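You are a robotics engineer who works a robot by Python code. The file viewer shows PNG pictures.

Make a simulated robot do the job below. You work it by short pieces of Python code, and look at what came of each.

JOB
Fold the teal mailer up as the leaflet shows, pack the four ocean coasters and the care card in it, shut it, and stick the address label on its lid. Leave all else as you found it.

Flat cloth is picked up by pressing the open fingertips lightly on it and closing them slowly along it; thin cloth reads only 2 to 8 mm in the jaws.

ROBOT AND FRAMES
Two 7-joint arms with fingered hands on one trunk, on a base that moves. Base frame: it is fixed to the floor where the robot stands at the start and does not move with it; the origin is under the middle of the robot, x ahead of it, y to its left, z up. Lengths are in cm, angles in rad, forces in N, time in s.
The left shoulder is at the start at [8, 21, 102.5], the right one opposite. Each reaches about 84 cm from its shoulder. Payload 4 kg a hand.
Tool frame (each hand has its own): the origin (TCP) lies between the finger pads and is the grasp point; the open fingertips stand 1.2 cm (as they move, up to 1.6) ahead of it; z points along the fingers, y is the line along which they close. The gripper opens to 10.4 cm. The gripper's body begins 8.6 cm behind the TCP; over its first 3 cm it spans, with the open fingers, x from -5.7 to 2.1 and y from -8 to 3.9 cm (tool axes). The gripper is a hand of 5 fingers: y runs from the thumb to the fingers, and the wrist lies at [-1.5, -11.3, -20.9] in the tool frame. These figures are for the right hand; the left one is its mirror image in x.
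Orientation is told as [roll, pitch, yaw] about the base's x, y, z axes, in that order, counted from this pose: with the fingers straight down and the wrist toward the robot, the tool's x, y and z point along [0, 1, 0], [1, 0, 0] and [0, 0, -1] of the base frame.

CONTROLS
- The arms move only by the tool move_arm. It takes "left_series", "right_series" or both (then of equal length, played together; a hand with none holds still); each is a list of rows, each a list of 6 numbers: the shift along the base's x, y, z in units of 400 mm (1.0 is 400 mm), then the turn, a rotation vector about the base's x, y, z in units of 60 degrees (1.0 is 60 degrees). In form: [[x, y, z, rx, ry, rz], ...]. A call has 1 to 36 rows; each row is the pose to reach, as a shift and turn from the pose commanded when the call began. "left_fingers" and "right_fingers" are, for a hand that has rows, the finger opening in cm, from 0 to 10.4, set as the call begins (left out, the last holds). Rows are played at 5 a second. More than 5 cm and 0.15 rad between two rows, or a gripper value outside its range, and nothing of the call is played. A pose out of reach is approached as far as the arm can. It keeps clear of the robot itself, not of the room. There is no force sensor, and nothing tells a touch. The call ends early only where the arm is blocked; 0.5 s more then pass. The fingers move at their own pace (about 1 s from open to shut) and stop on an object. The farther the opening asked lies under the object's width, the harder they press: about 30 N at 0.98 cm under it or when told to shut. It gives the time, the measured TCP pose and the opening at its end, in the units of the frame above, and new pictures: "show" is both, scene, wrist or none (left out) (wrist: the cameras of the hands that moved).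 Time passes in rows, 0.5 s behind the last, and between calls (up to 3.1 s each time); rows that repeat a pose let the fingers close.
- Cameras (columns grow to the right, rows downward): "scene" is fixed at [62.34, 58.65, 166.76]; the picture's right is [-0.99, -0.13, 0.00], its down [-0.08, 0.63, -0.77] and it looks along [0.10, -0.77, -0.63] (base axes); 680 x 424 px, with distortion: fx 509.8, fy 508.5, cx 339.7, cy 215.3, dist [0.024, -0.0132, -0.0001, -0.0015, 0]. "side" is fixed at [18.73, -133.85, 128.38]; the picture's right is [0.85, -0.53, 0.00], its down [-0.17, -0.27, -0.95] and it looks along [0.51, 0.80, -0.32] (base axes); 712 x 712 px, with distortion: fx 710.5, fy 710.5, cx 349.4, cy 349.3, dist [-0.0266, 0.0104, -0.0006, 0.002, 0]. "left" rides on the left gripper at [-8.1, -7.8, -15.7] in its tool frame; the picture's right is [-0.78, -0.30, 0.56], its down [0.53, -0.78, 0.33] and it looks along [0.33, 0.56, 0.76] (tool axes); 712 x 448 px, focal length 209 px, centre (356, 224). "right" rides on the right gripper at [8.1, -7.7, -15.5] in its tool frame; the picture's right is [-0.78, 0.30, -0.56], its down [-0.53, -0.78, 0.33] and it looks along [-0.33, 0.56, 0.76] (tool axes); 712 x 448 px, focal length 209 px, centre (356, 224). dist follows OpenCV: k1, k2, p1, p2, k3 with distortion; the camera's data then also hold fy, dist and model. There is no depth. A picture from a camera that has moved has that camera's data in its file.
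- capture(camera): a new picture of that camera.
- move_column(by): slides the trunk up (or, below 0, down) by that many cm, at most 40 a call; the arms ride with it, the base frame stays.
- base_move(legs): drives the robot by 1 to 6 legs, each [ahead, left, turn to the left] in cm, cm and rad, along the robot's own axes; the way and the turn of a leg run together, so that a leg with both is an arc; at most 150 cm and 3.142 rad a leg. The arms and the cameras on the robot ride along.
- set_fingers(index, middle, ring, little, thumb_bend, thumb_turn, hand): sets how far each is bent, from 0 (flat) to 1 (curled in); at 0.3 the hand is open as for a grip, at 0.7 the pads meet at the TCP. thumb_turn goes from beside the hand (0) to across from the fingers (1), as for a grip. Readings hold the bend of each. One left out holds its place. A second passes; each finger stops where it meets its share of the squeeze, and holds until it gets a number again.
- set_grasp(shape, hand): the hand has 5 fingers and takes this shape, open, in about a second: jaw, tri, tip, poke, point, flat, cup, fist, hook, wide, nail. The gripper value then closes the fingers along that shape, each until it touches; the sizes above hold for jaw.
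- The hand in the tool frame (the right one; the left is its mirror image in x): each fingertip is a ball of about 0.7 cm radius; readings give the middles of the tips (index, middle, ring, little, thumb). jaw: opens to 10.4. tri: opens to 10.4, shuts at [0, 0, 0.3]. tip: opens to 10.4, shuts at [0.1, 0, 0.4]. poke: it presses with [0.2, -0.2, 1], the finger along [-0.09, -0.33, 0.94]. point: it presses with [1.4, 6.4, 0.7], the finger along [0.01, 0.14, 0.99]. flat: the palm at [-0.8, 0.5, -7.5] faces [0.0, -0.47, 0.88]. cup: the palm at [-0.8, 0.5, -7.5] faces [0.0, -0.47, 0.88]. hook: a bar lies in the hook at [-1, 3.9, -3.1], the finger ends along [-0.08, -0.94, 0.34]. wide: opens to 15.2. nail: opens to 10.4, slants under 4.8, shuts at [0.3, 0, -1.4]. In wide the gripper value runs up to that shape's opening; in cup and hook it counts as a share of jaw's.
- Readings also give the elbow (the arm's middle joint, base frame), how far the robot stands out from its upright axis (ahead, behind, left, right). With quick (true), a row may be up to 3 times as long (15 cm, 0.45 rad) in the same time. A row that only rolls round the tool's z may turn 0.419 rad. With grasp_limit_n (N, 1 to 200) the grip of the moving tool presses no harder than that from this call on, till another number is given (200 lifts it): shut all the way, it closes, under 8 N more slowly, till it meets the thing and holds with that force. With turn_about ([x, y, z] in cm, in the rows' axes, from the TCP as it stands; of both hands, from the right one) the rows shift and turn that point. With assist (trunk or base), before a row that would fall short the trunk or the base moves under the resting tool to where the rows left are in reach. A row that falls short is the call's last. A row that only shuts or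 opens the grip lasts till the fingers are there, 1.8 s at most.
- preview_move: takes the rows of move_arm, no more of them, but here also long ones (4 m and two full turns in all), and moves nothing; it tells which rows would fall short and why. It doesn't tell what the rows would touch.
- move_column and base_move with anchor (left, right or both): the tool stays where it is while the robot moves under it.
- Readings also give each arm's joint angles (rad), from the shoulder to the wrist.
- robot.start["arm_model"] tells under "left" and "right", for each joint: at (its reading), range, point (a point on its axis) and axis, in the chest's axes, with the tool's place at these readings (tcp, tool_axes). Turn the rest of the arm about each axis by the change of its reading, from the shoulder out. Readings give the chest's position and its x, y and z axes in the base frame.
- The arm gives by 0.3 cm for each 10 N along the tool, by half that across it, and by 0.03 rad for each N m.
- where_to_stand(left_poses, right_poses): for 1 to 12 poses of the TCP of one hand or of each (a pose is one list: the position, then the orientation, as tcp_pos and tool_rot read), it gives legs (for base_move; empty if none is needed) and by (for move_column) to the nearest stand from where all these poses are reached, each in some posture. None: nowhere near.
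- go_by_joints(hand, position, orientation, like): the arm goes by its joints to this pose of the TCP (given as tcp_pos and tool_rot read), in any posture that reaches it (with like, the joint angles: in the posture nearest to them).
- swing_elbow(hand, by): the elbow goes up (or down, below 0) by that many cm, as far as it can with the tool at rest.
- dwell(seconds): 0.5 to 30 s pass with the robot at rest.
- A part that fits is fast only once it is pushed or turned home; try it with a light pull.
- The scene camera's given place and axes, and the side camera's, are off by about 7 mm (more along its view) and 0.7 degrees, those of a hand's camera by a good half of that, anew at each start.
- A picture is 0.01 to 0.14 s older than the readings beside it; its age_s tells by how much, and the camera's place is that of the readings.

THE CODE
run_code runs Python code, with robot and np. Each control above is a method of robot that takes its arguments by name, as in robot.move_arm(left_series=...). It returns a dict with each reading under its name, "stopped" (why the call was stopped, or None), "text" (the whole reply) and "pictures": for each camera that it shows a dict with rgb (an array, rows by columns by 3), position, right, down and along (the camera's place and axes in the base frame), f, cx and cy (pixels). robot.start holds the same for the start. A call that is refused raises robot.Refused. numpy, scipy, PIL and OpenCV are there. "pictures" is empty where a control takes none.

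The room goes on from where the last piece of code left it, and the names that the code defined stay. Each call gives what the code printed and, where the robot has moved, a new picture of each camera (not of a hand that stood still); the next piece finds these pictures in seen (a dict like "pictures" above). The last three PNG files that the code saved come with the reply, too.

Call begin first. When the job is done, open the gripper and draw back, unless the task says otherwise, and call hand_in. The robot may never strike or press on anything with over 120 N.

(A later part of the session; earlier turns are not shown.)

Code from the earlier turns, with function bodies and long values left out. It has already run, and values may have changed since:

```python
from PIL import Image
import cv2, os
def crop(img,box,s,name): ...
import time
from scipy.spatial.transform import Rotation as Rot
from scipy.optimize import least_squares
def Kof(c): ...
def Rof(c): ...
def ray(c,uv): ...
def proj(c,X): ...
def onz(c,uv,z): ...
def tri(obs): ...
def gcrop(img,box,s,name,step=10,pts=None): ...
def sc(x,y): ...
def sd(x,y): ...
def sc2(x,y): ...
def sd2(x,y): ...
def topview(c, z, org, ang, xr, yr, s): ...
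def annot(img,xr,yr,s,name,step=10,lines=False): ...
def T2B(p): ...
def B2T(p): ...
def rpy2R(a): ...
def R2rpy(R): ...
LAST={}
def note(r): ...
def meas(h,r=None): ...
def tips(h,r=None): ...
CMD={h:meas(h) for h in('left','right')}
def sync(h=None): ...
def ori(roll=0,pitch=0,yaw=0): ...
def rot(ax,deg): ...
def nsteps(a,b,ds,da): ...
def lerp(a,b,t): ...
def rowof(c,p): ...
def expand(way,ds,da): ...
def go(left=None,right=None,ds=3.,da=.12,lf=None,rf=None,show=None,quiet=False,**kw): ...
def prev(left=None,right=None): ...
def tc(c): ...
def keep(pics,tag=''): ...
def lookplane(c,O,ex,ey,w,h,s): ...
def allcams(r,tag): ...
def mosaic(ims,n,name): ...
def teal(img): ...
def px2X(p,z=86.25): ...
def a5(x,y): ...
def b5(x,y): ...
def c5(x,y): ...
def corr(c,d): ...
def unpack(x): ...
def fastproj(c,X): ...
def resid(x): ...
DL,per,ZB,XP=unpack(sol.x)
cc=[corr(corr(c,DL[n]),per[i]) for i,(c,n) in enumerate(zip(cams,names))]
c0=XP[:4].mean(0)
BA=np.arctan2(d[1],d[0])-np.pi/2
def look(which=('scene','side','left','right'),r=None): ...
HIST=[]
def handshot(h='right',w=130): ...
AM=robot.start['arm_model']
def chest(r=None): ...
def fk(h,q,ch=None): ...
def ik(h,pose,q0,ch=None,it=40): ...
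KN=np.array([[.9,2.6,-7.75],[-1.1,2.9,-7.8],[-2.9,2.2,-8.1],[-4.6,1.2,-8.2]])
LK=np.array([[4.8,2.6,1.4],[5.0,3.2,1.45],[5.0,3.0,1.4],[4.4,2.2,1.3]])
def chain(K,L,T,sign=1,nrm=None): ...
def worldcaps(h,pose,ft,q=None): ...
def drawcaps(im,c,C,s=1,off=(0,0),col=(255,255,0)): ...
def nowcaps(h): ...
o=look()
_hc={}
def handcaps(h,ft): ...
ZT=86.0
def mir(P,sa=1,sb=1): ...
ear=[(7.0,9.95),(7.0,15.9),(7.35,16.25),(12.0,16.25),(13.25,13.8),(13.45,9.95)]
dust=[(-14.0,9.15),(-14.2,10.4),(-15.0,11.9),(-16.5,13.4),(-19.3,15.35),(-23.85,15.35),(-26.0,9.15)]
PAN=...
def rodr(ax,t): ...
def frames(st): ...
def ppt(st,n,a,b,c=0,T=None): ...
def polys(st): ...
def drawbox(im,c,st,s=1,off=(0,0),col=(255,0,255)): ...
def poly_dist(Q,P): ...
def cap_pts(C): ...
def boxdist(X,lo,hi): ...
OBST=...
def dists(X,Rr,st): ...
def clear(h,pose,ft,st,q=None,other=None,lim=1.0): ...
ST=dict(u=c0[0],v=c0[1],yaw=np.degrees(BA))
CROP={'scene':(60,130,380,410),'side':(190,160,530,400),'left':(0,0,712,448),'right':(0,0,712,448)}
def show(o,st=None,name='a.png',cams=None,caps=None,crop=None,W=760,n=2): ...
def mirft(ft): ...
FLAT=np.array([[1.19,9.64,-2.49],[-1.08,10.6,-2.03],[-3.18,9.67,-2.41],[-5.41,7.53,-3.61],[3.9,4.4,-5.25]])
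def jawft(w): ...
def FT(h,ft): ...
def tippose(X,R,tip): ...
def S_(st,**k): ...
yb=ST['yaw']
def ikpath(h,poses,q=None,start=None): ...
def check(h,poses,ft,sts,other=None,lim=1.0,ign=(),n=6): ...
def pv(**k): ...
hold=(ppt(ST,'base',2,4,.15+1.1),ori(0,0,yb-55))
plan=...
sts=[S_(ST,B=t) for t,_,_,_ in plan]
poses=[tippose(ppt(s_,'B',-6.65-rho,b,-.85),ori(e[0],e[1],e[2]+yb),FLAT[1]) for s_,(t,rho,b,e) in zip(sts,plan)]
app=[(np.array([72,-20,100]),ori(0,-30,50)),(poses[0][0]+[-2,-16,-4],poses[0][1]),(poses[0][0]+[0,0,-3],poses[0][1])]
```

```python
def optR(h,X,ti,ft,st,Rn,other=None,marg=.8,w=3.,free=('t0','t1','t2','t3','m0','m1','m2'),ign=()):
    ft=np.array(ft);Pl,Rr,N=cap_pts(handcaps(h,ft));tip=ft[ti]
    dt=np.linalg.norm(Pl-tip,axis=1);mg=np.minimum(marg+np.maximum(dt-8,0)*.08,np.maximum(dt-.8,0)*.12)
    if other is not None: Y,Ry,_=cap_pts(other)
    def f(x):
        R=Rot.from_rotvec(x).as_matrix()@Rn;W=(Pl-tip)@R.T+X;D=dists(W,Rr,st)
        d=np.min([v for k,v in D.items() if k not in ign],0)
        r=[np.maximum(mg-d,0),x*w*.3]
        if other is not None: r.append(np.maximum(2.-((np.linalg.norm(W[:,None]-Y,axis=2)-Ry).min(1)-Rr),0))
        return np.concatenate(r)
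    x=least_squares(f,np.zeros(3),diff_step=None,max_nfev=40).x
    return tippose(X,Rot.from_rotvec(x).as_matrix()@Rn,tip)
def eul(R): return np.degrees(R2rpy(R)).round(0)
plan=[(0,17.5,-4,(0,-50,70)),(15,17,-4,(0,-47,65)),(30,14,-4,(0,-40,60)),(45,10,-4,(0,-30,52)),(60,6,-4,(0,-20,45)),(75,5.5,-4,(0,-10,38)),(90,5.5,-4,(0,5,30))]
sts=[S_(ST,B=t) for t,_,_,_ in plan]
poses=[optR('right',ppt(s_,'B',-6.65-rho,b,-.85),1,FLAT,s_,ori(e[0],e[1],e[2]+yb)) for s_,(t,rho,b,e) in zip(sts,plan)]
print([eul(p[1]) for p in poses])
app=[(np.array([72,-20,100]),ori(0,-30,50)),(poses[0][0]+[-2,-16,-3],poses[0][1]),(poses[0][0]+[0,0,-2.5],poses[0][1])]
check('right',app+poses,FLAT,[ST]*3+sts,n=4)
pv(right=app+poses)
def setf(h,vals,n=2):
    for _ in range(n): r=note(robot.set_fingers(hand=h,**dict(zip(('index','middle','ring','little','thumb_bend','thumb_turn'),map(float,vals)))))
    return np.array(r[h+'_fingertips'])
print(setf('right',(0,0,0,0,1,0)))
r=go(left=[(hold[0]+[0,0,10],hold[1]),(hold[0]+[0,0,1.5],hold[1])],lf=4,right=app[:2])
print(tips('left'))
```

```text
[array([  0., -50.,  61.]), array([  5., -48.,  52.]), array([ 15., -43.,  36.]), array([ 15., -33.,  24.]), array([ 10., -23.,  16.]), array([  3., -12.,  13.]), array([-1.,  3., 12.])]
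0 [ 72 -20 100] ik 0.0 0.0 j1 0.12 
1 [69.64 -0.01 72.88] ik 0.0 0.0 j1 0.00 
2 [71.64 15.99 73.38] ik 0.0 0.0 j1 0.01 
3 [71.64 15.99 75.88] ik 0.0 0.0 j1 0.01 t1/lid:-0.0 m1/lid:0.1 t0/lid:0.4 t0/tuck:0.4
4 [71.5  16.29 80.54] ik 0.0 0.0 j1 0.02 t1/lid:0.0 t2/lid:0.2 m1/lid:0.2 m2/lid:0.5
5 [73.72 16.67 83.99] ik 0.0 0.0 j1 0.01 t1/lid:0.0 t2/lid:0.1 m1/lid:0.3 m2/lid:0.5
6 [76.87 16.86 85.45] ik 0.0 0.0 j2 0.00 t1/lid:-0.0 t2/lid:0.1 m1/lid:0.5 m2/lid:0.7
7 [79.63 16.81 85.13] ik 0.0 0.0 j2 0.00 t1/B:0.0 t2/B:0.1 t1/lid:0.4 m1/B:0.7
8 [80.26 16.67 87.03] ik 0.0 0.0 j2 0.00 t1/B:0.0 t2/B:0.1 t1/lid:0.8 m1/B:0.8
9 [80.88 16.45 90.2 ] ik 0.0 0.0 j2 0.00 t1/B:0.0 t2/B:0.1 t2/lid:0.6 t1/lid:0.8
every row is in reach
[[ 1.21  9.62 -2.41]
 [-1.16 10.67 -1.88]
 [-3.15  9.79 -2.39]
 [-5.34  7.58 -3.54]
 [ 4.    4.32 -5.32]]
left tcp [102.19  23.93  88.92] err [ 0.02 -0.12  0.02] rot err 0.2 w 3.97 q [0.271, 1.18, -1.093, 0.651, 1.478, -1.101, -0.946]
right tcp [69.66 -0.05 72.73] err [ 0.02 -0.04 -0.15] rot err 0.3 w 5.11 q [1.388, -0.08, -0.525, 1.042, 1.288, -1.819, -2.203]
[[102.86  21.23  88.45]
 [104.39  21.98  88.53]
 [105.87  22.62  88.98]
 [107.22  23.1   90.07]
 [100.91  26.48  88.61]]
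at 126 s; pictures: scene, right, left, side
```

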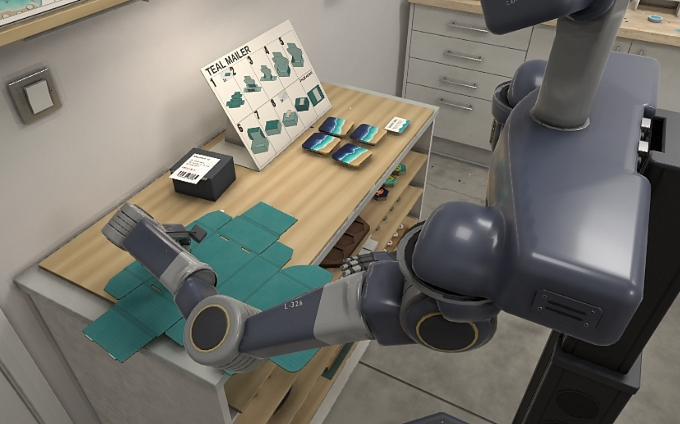

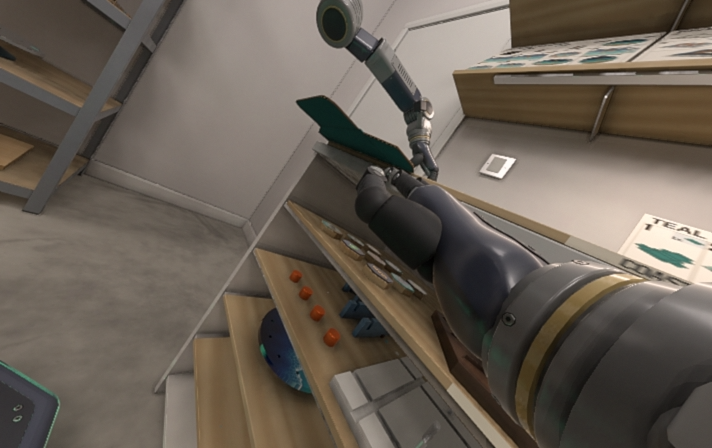

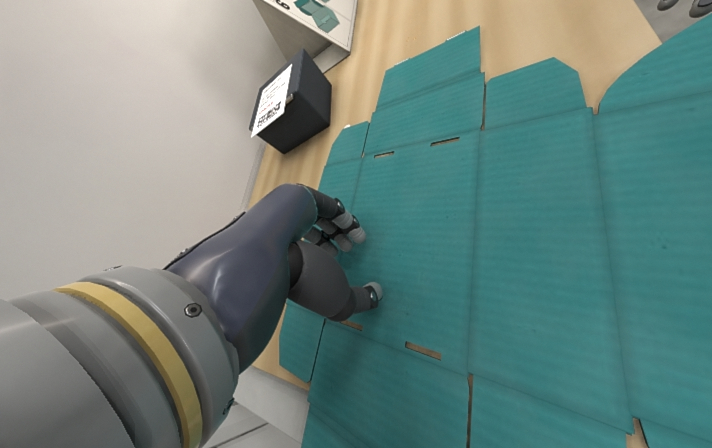

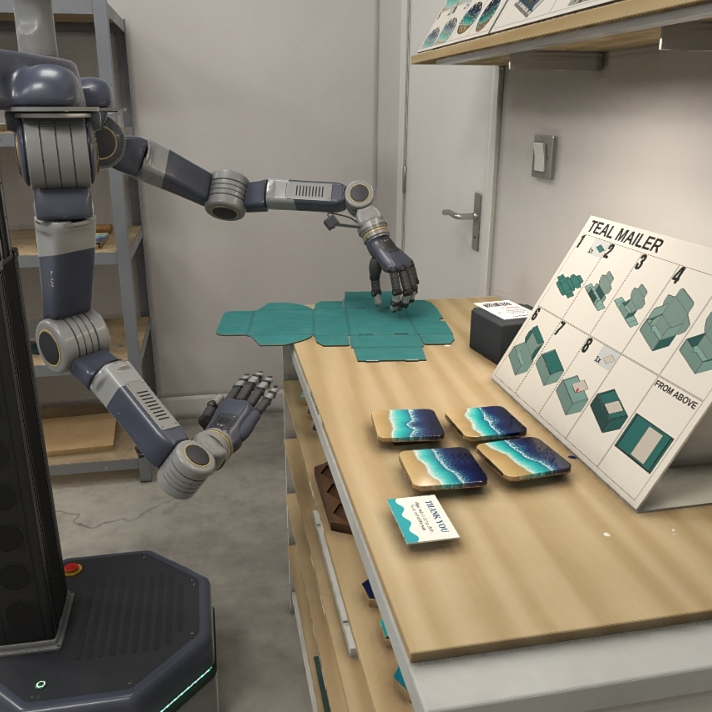

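```python
for dz in(.5,.1,-.2,-.5):
    go(left=(hold[0]+[0,0,dz],hold[1]),quiet=True);print(dz,meas('left')[0]-CMD['left'][0],tips('left')[:,2],LAST['left_gripper_width'])
go(right=app[2])
go(right=poses[:3],ds=1.5,da=.06)
o=look();show(o,S_(ST,B=30))
```

```text
0.5 [-0.02 -0.01  0.03] [87.45 87.54 87.99 89.08 87.63] 3.97
0.1 [ 0.03 -0.11  0.15] [87.18 87.26 87.7  88.79 87.34] 3.98
-0.2 [ 0.02 -0.1   0.44] [87.17 87.25 87.7  88.79 87.33] 4.05
-0.5 [ 0.05 -0.01  0.78] [87.29 87.3  87.75 88.83 87.31] 4.01
right tcp [71.69 16.08 73.5 ] err [0.05 0.09 0.12] rot err 0.2 w 5.07 q [1.354, -0.394, -0.717, 1.18, 1.222, -1.515, -2.236]
right tcp [73.63 16.77 83.97] err [-0.09  0.09 -0.02] rot err 0.5 w 5.14 q [1.316, -0.747, -0.653, 1.738, 1.004, -1.395, -1.787]
at 133 s; pictures: scene, right, left, side, a.png
```

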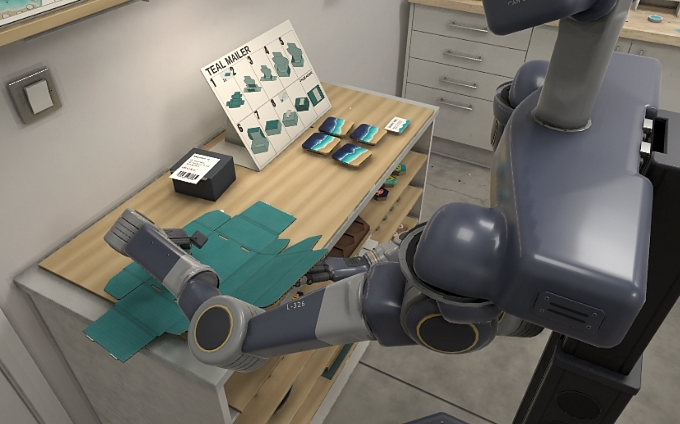

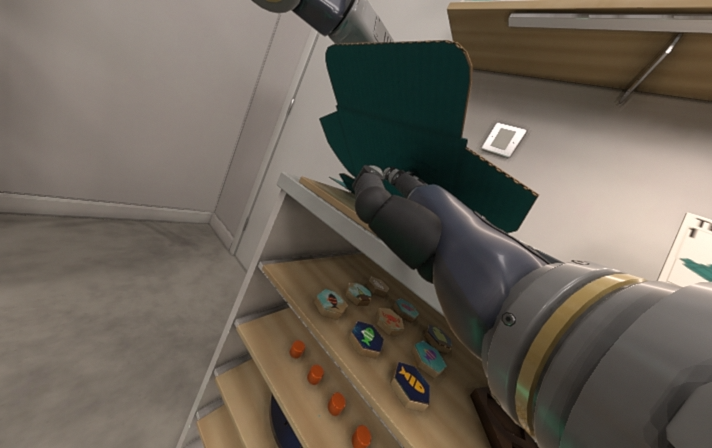

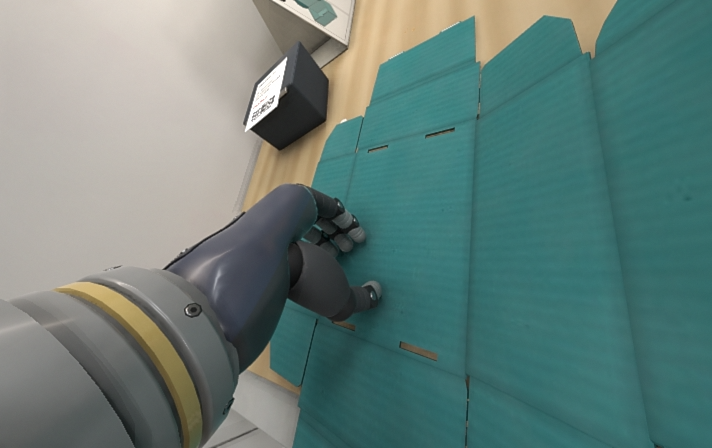

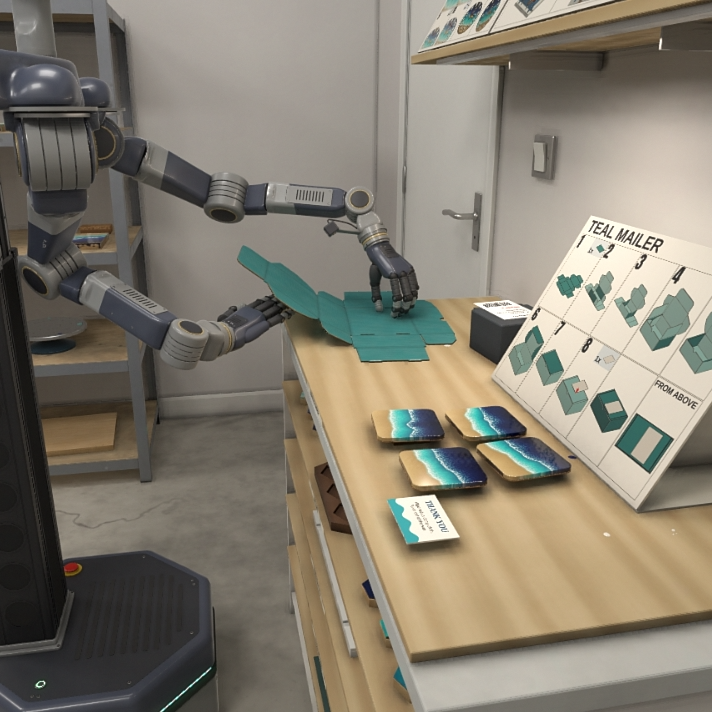

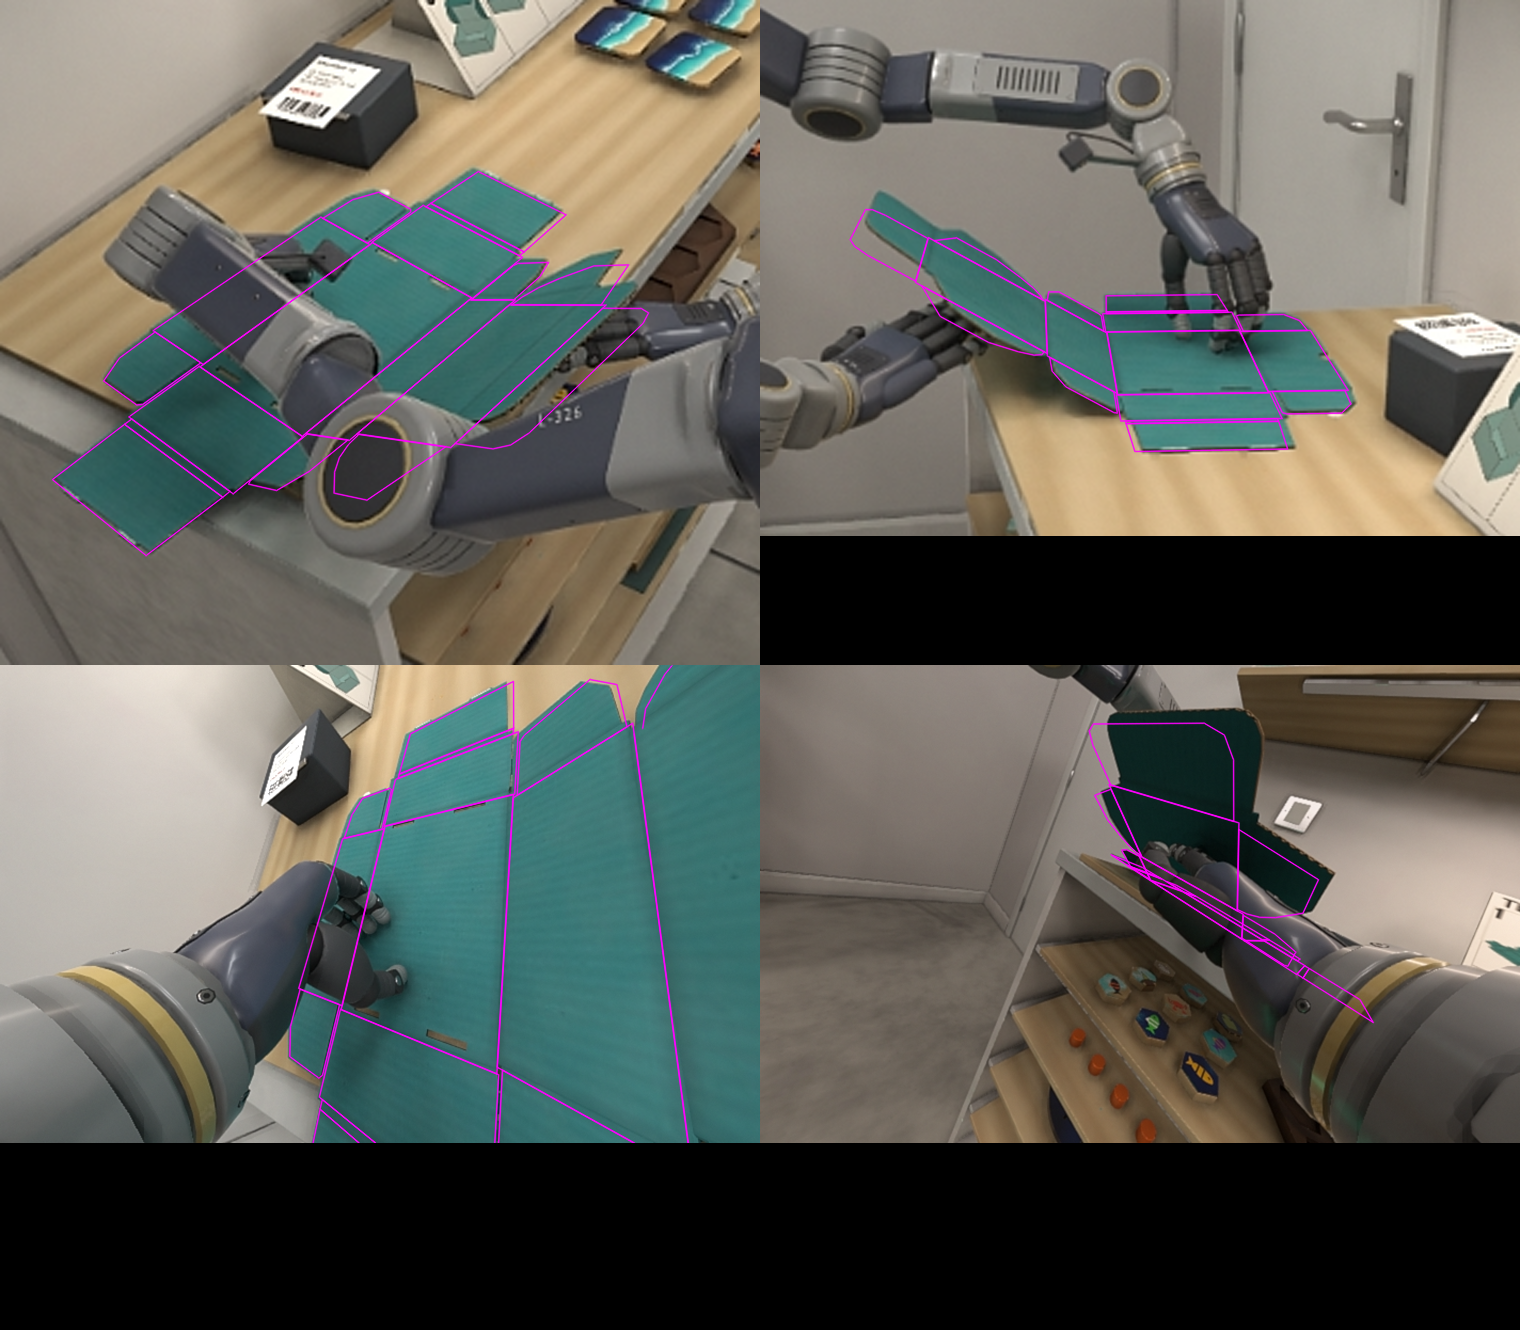

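```python
from scipy.ndimage import map_coordinates,gaussian_filter
def edge_samples():
    E=[]
    for n,par,hp,od,Pl in PAN:
        if n[0]=='P': continue
        Pl=np.array(Pl,float)
        for a,b in zip(Pl,np.roll(Pl,-1,0)):
            L=np.linalg.norm(b-a);k=max(1,int(L/1.0))
            for t in (np.arange(k)+.5)/k: E.append((n,a+(b-a)*t,(b-a)/L))
    return E
ES=edge_samples();ESN=np.array([e[0] for e in ES]);ESP=np.array([np.r_[e[1],0] for e in ES]);EST=np.array([np.r_[e[2],0] for e in ES])
ESI={n:np.where(ESN==n)[0] for n in set(ESN)}
def espts(st,tan=False):
    T=frames(st);X=np.zeros_like(ESP);Tn=np.zeros_like(ESP)
    for n,i in ESI.items(): X[i]=ESP[i]@T[n][0].T+T[n][1];Tn[i]=EST[i]@T[n][0].T
    return (X,Tn) if tan else X
def visible(c,st,X,caps):
    T=frames(st);o=c['position'];vis=((X-o)@c['along']>2)
    for p in PAN:
        R,t=T[p[0]];ol=(o-t)@R;Xl=(X-t)@R;den=ol[2]-Xl[:,2];den[abs(den)<1e-9]=1e-9;s_=ol[2]/den
        H=ol+(Xl-ol)*s_[:,None];H[:,2]=0
        hit=(s_>0)&((1-s_)*np.linalg.norm(X-o,axis=1)>.5)&(poly_dist(H,p[4])<.05)&(ESN!=p[0]);vis&=~hit
    if caps:
        Y,Ry,N=cap_pts(caps);k=np.linalg.norm(Y-o,axis=1)>Ry+1.5;Y=Y[k];Ry=Ry[k]
        d=X-o;L=np.linalg.norm(d,axis=1);d/=L[:,None];t=np.clip((Y-o)@d.T,0,L);dd=np.linalg.norm(o+t[...,None]*d-Y[:,None],axis=2)
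        vis&=(dd>Ry[:,None]*1.1+.15).all(0)
    return vis
def feat(c):
    if 'feat' not in c:
        f=gaussian_filter(c['rgb'].astype('f4'),(.7,.7,0))+4
        c['feat']=np.dstack([np.clip((f[...,1]-f[...,0])/(f[...,1]+f[...,0]),-.05,.25)*3.,np.log(f[...,1])*.9])
    return c['feat']
def fit(os_,st,keys,rng=(10,6,3,2),caps=None,prior=None,verbose=True):
    if isinstance(os_,dict): os_=[os_]
    st=dict(st);st0=dict(st);cs=[(c,c.get('caps',caps)) for o in os_ for c in o.values()]
    sg=np.array([(prior or {}).get(k,2 if k in('u','v','dz') else 25) for k in keys])
    for N in rng:
        X,Tn=espts(st,True);M=[]
        for c,cp in cs:
            vis=visible(c,st,X,cp);i=np.where(vis)[0];uv=fastproj(c,X[i]);t=fastproj(c,X[i]+.1*Tn[i])-uv;ln=np.linalg.norm(t,axis=1)
            H,W=c['rgb'].shape[:2];ok=(uv[:,0]>3)&(uv[:,0]<W-4)&(uv[:,1]>3)&(uv[:,1]<H-4)&(ln>.05)
            i,uv,t=i[ok],uv[ok],t[ok]/ln[ok,None]
            if not len(i): continue
            n=np.c_[-t[:,1],t[:,0]];k=np.arange(-N-1,N+1.01,.5)*(1.5 if c['name'] in('left','right') else 1)
            Q=uv[:,None]+k[None,:,None]*n[:,None];F=feat(c)
            v=np.stack([map_coordinates(F[...,j],[Q[...,1],Q[...,0]],order=1,mode='nearest') for j in(0,1)],-1)
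            g=np.linalg.norm(v[:,4:]-v[:,:-4],axis=2)*(np.maximum(v[:,4:,0],v[:,:-4,0])>.3);kk=k[2:-2]
            gw=g*np.exp(-.5*(kk/kk.max())**2);j=gw.argmax(1);gm=g[np.arange(len(j)),j];ok=(gm>.08)&(j>0)&(j<len(kk)-1)
            M.append((c,i[ok],(uv+kk[j,None]*n)[ok],n[ok],np.minimum(gm[ok],.5)/.5))
        def f(x):
            s_=dict(st);s_.update(zip(keys,x));X=espts(s_)
            return np.concatenate([((fastproj(c,X[i])-q)*n).sum(1)*w for c,i,q,n,w in M]+[(x-np.array([st0.get(k,0) for k in keys]))/sg])
        so=least_squares(f,np.array([st.get(k,0) for k in keys],float),loss='cauchy',f_scale=max(1,N/3),max_nfev=15);st.update(zip(keys,map(float,so.x)))
    if verbose:
        sdv=np.sqrt(np.diag(np.linalg.pinv(so.jac.T@so.jac)))
        print(' '.join('%s=%.1f(%.1f)'%(k,st[k],e) for k,e in zip(keys,sdv)),'| med %.2f n %d'%(np.median(abs(so.fun)),len(so.fun)))
    return st
def look(which=('scene','side','left','right')):
    o={};caps=nowcaps('left')+nowcaps('right')
    for k in which:
        c=robot.capture(camera=k)['pictures'][k];d=corr(tc(c),DL[k]);d['name']=k;d['caps']=caps;o[k]=d
    HIST.append(o);return o
def show(o,st=None,name='a.png',cams=None,caps=None,crop=None,W=700,n=2):
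    ims=[]
    for k in cams or o:
        c=o[k];b=(crop or {}).get(k,CROP[k]);s=W/(b[2]-b[0])
        im=cv2.resize(c['rgb'][b[1]:b[3],b[0]:b[2]],None,fx=s,fy=s,interpolation=cv2.INTER_CUBIC)
        if st:
            X,Tn=espts(st,True);vis=visible(c,st,X,c.get('caps'))
            for x,t in zip(X[vis],Tn[vis]):
                u=(fastproj(c,np.array([x-.3*t,x+.3*t]))-np.array(b[:2])+.5)*s-.5
                if abs(u).max()<2e4: cv2.line(im,tuple(map(int,u[0]*16)),tuple(map(int,u[1]*16)),(255,0,255),1,cv2.LINE_AA,4)
        if caps: drawcaps(im,c,caps,s,np.array(b[:2]))
        ims.append(im)
    rows=[ims[i:i+n] for i in range(0,len(ims),n)];out=[]
    for rw in rows:
        h=max(i.shape[0] for i in rw);out.append(np.hstack([np.pad(i,((0,h-i.shape[0]),(0,0),(0,0))) for i in rw]))
    w=max(i.shape[1] for i in out);Image.fromarray(np.vstack([np.pad(i,((0,0),(0,w-i.shape[1]),(0,0))) for i in out])).save(name)
CROP['scene']=(60,150,380,390)
o=look();t0=time.time();ST=fit(o,S_(ST,B=31,lid=2),['u','v','yaw','B','lid','tuck']);print(time.time()-t0)
go(left=(hold[0]+[0,0,-.25],hold[1]),quiet=True)
go(right=[poses[1],poses[0],app[2]],ds=2)
o=look();ST2=fit(o,S_(ST,B=20,lid=0),['u','v','yaw','B','lid','tuck'],rng=(25,15,8,4,2));show(o,ST2)
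```

```text
u=99.8(0.0) v=20.2(0.0) yaw=-7.8(0.1) B=29.3(0.3) lid=7.2(0.6) tuck=2.0(0.8) | med 0.29 n 685
1.0920586585998535
right tcp [71.61 16.01 73.29] err [-0.03  0.02 -0.09] rot err 0.3 w 5.15 q [1.34, -0.393, -0.707, 1.175, 1.232, -1.51, -2.246]
u=99.9(0.0) v=20.2(0.0) yaw=-8.0(0.0) B=7.8(0.3) lid=-3.9(0.6) tuck=1.6(0.9) | med 0.36 n 636
at 136 s; pictures: scene, right, side, a.png
```

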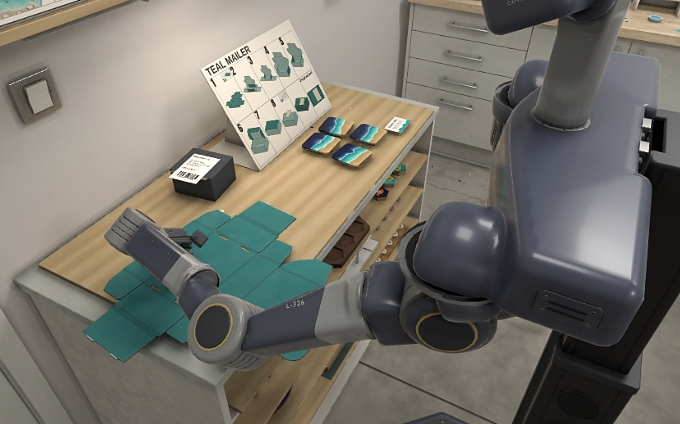

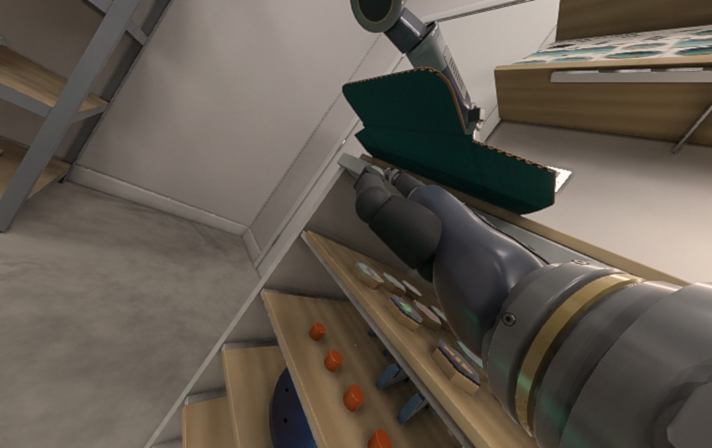

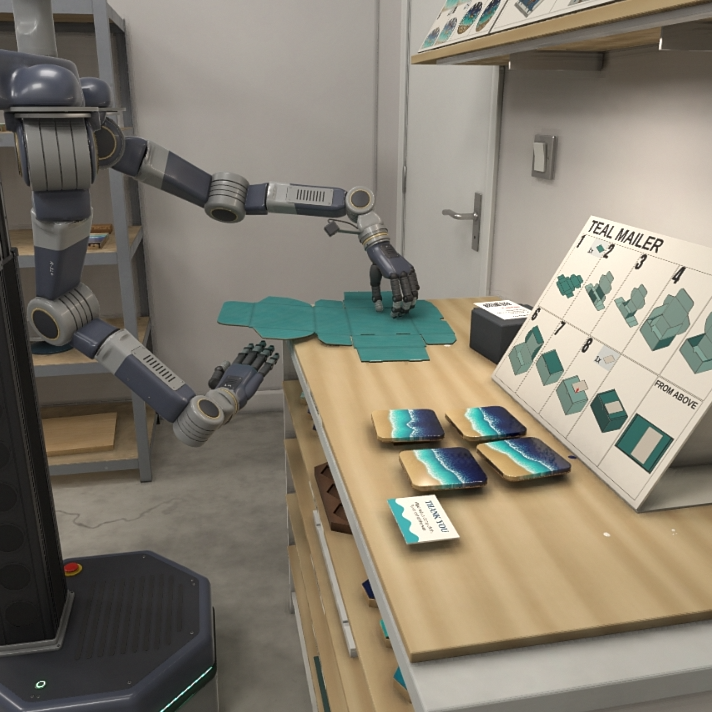

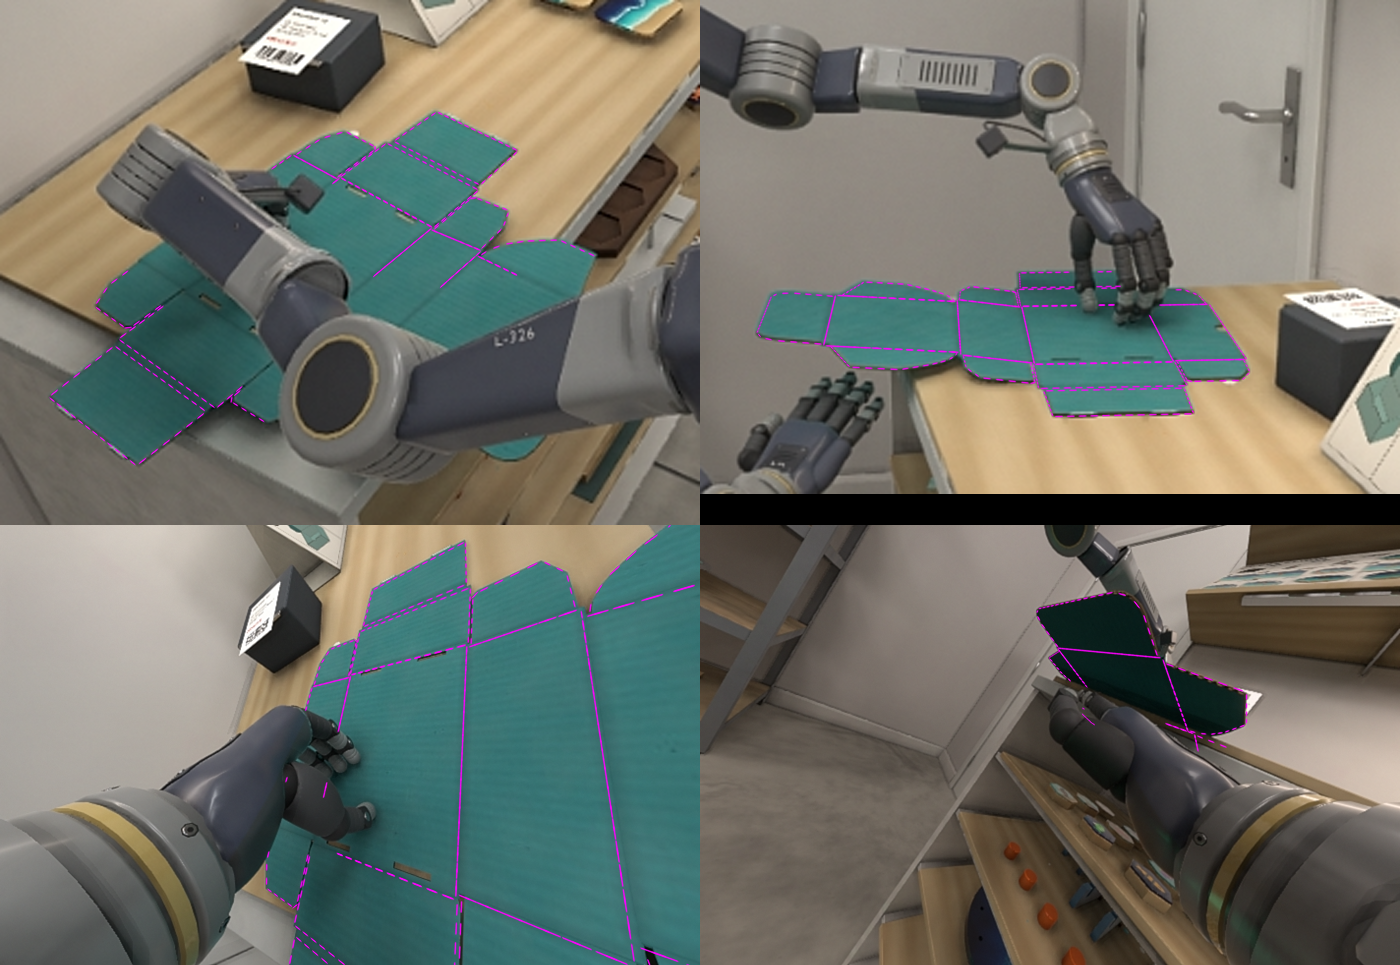

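```python
ST=ST2;yb=ST['yaw']
plan=[(5,17.5,-3,(0,-50,70)),(15,17,-3,(0,-47,65)),(30,14,-3,(0,-40,60)),(45,10,-3,(0,-30,52)),(62,5.8,-3,(0,-20,45))]
sts=[S_(ST,B=t,lid=0) for t,_,_,_ in plan]
poses=[optR('right',ppt(s_,'B',-6.65-rho,b,-1.0),1,FLAT,s_,ori(e[0],e[1],e[2]+yb)) for s_,(t,rho,b,e) in zip(sts,plan)]
go(right=poses,ds=1.5,da=.06)
o=look();S1=fit(o,S_(ST,B=62,lid=0),['u','v','yaw','B','lid','tuck'],rng=(15,8,4,2))
p,R=poses[-1]
go(right=[(p+[-5,0,-1.5],R),(p+[-9,-3,-6],poses[2][1])],ds=1.5)
o=look();ST=fit(o,S_(S1,B=40,lid=-3),['u','v','yaw','B','lid','tuck'],rng=(25,15,8,4,2));show(o,ST)
note(robot.dwell(seconds=5));o=look();ST=fit(o,ST,['u','v','yaw','B','lid','tuck'],rng=(8,4,2))
```

```text
right tcp [80.39 16.94 85.06] err [0.03 0.15 0.04] rot err 0.2 w 5.04 q [1.389, -0.969, -1.004, 1.85, 0.302, -0.827, -1.316]
u=101.8(0.0) v=19.9(0.0) yaw=3.3(0.1) B=37.3(0.4) lid=19.5(0.8) tuck=30.7(2.1) | med 0.49 n 429
right tcp [71.39 13.91 79.14] err [0.03 0.12 0.12] rot err 0.4 w 5.08 q [1.251, -0.639, -0.515, 1.613, 1.098, -1.45, -1.92]
u=102.4(0.0) v=19.6(0.0) yaw=6.0(0.1) B=16.5(0.4) lid=30.2(0.9) tuck=26.2(2.5) | med 0.37 n 552
u=102.4(0.0) v=19.5(0.0) yaw=6.0(0.1) B=16.5(0.4) lid=31.7(0.9) tuck=26.9(3.6) | med 0.31 n 557
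at 148 s; pictures: scene, right, side, a.png
```

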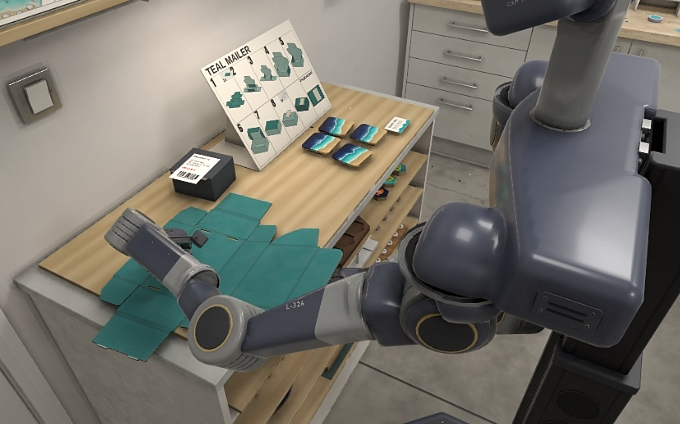

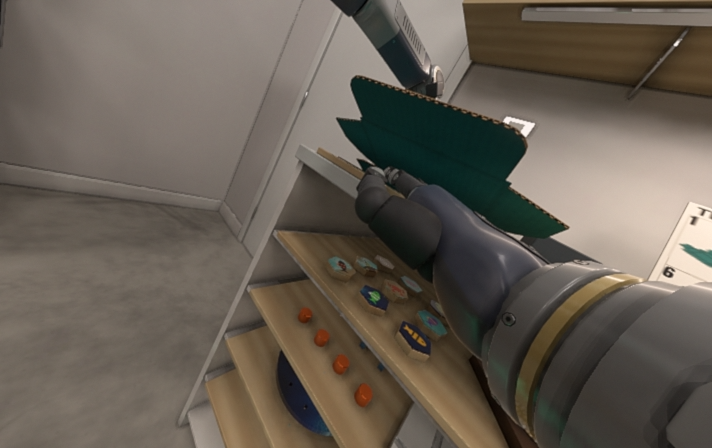

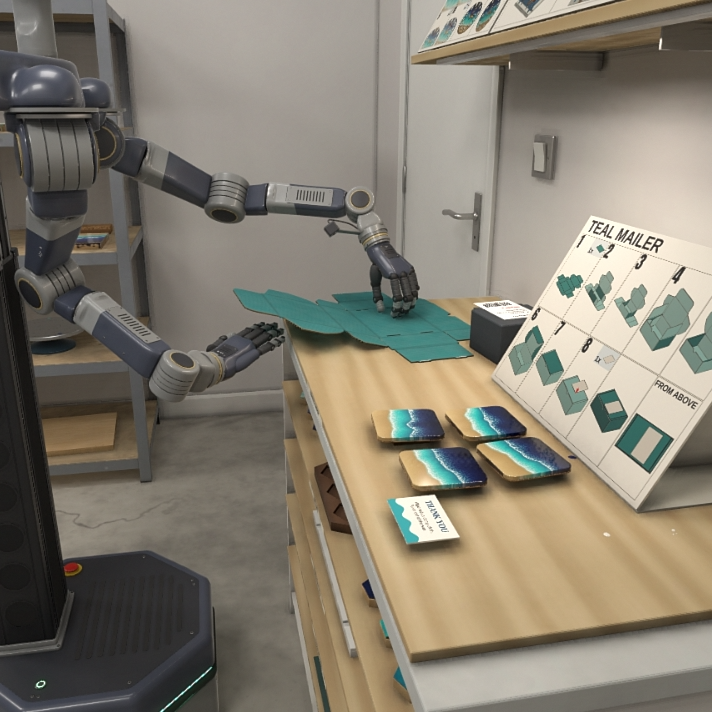

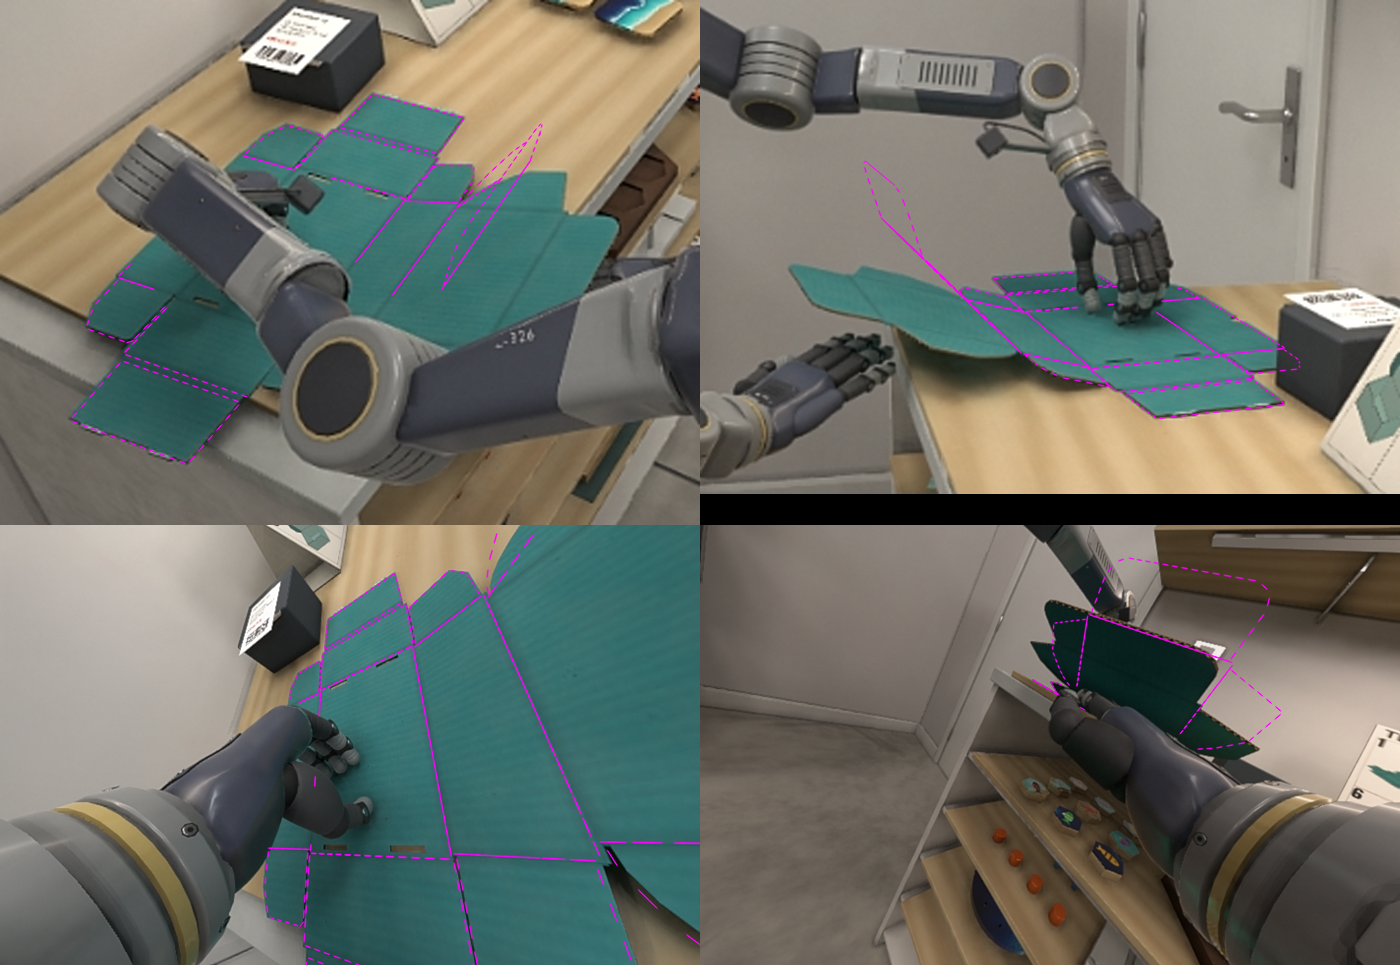

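```python
ST=fit(o,S_(ST,B=17,lid=-3,tuck=0),['u','v','yaw','B','lid','tuck'],rng=(8,4,2))
go(right=(CMD['right'][0]+[-5,-18,-2],None))
go(left=(hold[0]+[0,0,3],hold[1]))
hp=(ppt(ST,'base',0,1,.15+1.2),ori(0,1,-55))
go(left=[(hp[0]+[0,0,2],hp[1])]*2,lf=10)
print(tips('left'))
def press(h,pose,zs=(.6,.3,0,-.3,-.6),err=.4):
    for dz in zs:
        go(**{h:(pose[0]+[0,0,dz],pose[1])},quiet=True);e=meas(h)[0]-CMD[h][0]
        print(dz,e,tips(h)[:,2],LAST[h+'_gripper_width'])
        if e[2]>err: break
press('left',hp)
p,R=CMD['left']
go(left=(p+[-3,0,0],R),ds=1)
o=look();S1=fit(o,S_(ST,u=ST['u']-3),['u','v','yaw','B','lid'],rng=(15,8,4,2));show(o,S1)
```

```text
u=102.5(0.0) v=19.6(0.0) yaw=5.8(0.0) B=17.2(0.3) lid=-1.0(0.6) tuck=-0.0(0.7) | med 0.25 n 681
right tcp [66.34 -4.04 77.08] err [-0.02  0.17  0.06] rot err 0.6 w 5.05 q [1.244, -0.248, -0.112, 1.428, 1.211, -1.888, -1.908]
left tcp [102.27  24.04  90.55] err [ 0.1  -0.01  0.15] rot err 0.4 w 4.13 q [0.284, 1.206, -1.112, 0.679, 1.494, -1.119, -0.916]
left tcp [102.38  20.63  89.61] err [0.01 0.01 0.11] rot err 0.2 w 9.72 q [0.236, 1.19, -1.159, 0.74, 1.372, -1.012, -0.639]
[[105.12  15.64  89.22]
 [106.55  16.61  89.15]
 [108.01  17.53  89.45]
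 [108.86  18.72  91.27]
 [ 99.03  25.37  89.57]]
0.6 [ 0.05 -0.05  0.01] [87.73 87.65 87.96 89.78 88.06] 9.72
0.3 [ 0.04 -0.01 -0.05] [87.36 87.29 87.59 89.41 87.71] 9.72
0 [0.01 0.01 0.17] [87.31 87.35 87.55 89.37 87.6 ] 9.72
-0.3 [0.07 0.   0.44] [87.35 87.32 87.59 89.41 87.49] 9.73
left tcp [99.53 20.46 87.55] err [ 0.16 -0.16  0.35] rot err 1.0 w 9.83 q [0.333, 1.11, -1.225, 0.918, 1.314, -0.967, -0.548]
u=102.4(0.0) v=19.6(0.0) yaw=5.7(0.1) B=16.7(0.3) lid=0.2(0.5) | med 0.29 n 673
at 156 s; pictures: scene, right, left, side, a.png
```

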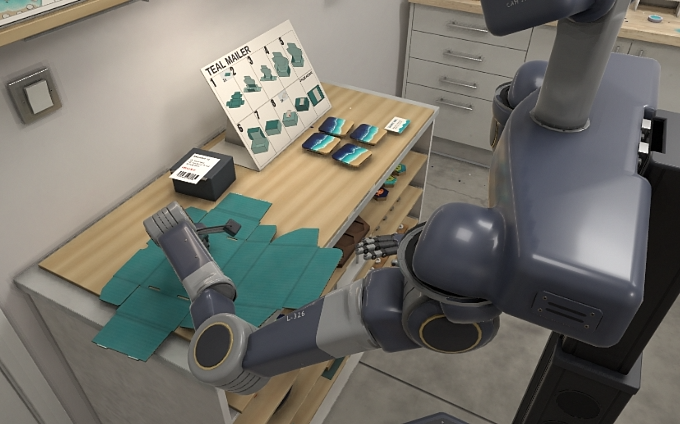

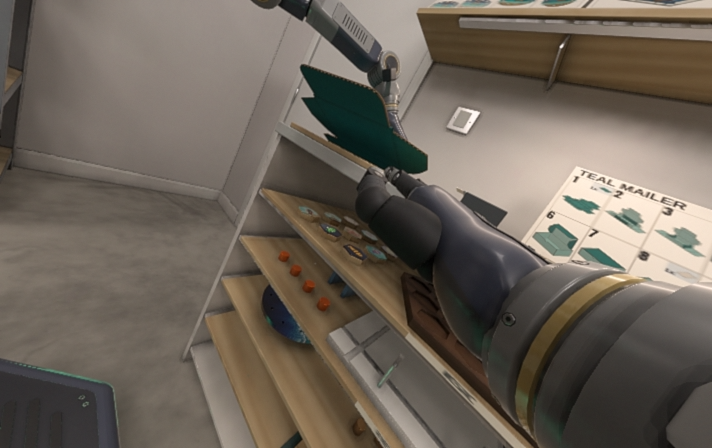

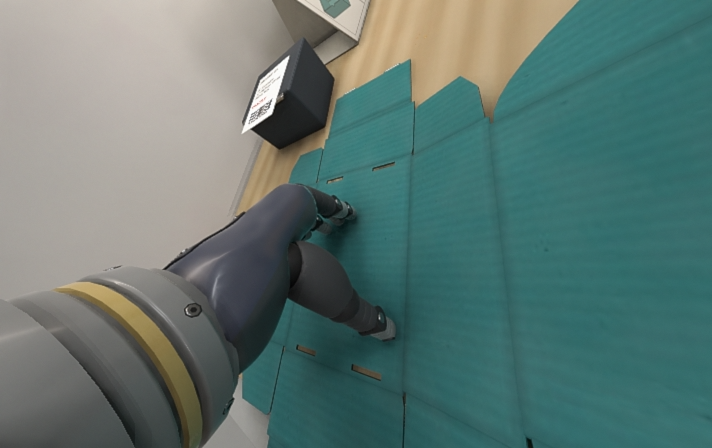

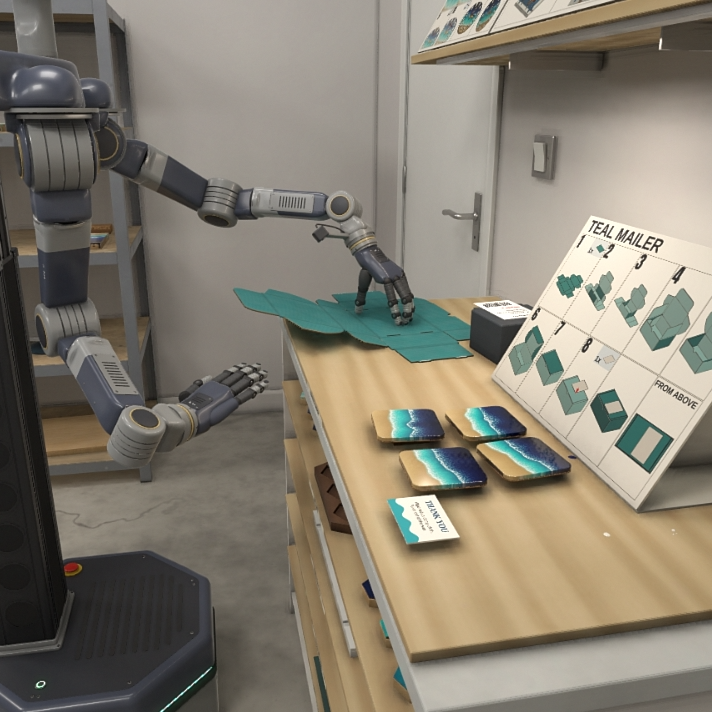

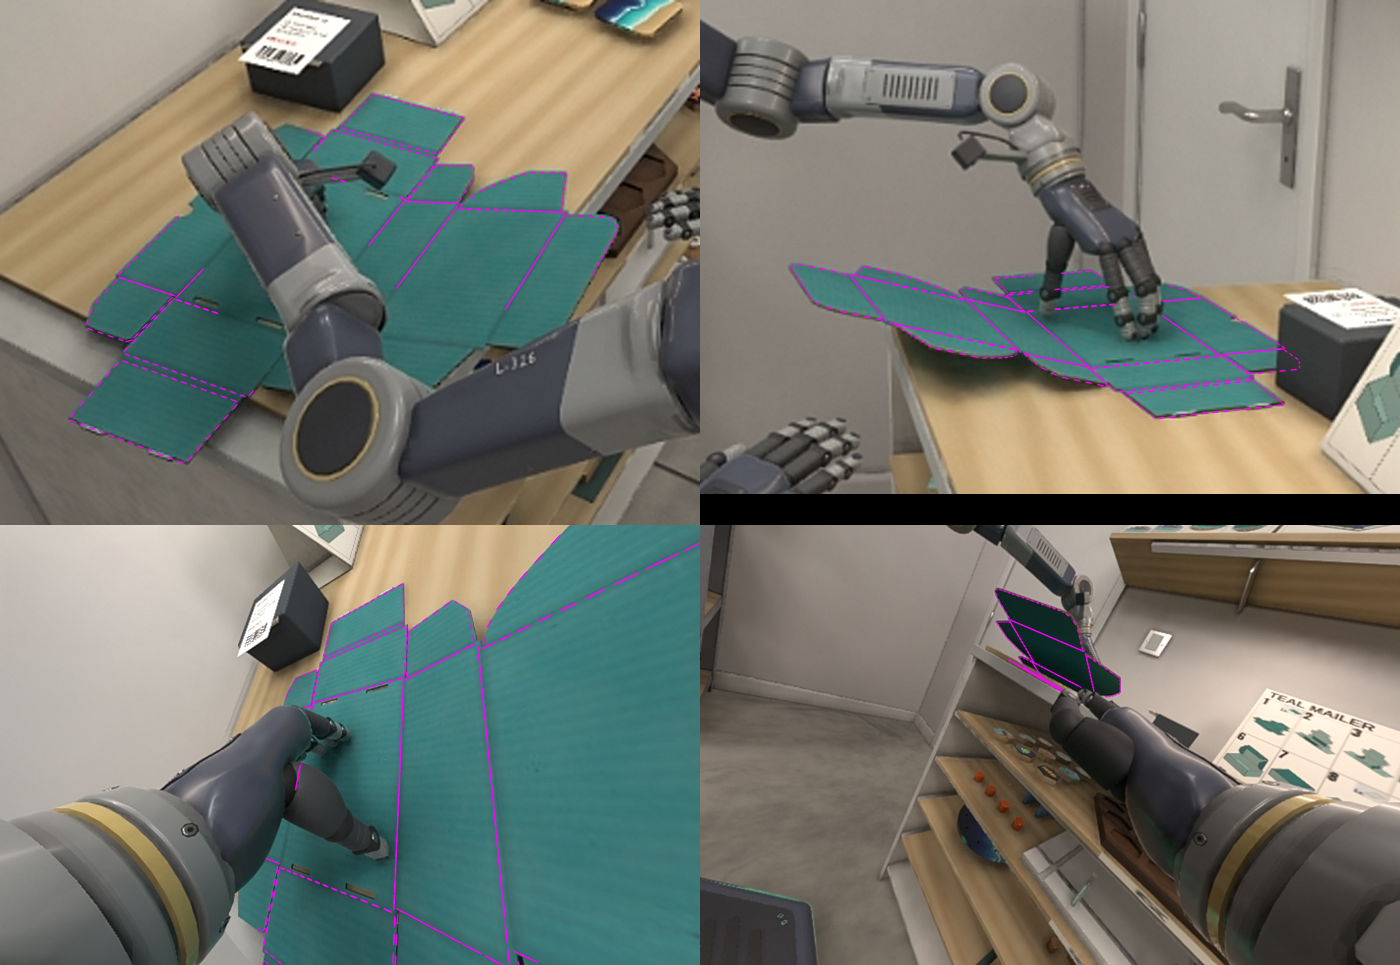

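```python
ST=S1
go(left=(CMD['left'][0]+[0,0,3.5],None),quiet=True)
ft=setf('left',(.04,0,.04,0,0,1));print(ft);SPID=mirft(ft)
def level(ft,yaw,extra=0):
    a=np.degrees(np.arctan2(ft[4][2]-ft[:3,2].max(),ft[1][1]-ft[4][1]));return ori(0,a+extra,yaw)
def padpose(h,X,yaw,ft,extra=0):
    R=level(ft,yaw,extra);mid=(ft[np.argmax(ft[:3,2])]+ft[4])/2;return tippose(np.array([X[0],X[1],ZT+.3+.75]),R,mid)
hp=padpose('left',ppt(ST,'base',0,0),-60,ft)
go(left=(hp[0]+[0,0,2],hp[1]));print(tips('left'))
press('left',hp)
p,R=CMD['left']
go(left=(p+[-3,0,0],R),ds=1)
o=look();S1=fit(o,S_(ST,u=ST['u']-2),['u','v','yaw','B','lid'],rng=(15,8,4,2));show(o,S1)
```

```text
[[-1.13  9.39 -2.06]
 [ 1.09 10.57 -1.93]
 [ 3.26  9.35 -1.82]
 [ 5.38  7.74 -3.81]
 [-0.16 -7.77 -0.64]]
left tcp [100.77  19.55  87.87] err [ 0.1   0.02 -0.  ] rot err 0.2 w 15.74 q [0.204, 1.176, -1.173, 0.726, 1.377, -1.049, -0.695]
[[104.65  10.84  89.39]
 [107.08  10.87  89.1 ]
 [108.34  13.02  89.07]
 [109.29  15.43  90.95]
 [ 96.76  26.14  89.02]]
0.6 [ 0.12 -0.07 -0.04] [87.97 87.68 87.65 89.53 87.57] 15.74
0.3 [-0.   -0.02  0.1 ] [87.8  87.52 87.49 89.38 87.41] 15.74
0 [ 0.01 -0.    0.11] [87.5  87.21 87.19 89.07 87.28] 15.77
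-0.3 [ 0.07 -0.01  0.39] [87.45 87.13 87.13 89.02 87.16] 15.68
-0.6 [-0.07 -0.06  0.53] [87.33 87.05 87.23 88.91 87.19] 15.82
left tcp [97.82 19.16 85.78] err [ 0.15 -0.37  0.51] rot err 0.5 w 15.61 q [0.279, 1.096, -1.227, 0.885, 1.307, -1.012, -0.606]
u=101.6(0.0) v=19.6(0.0) yaw=4.5(0.1) B=16.0(0.3) lid=-0.0(0.5) | med 0.30 n 648
at 165 s; pictures: scene, left, side, a.png
```

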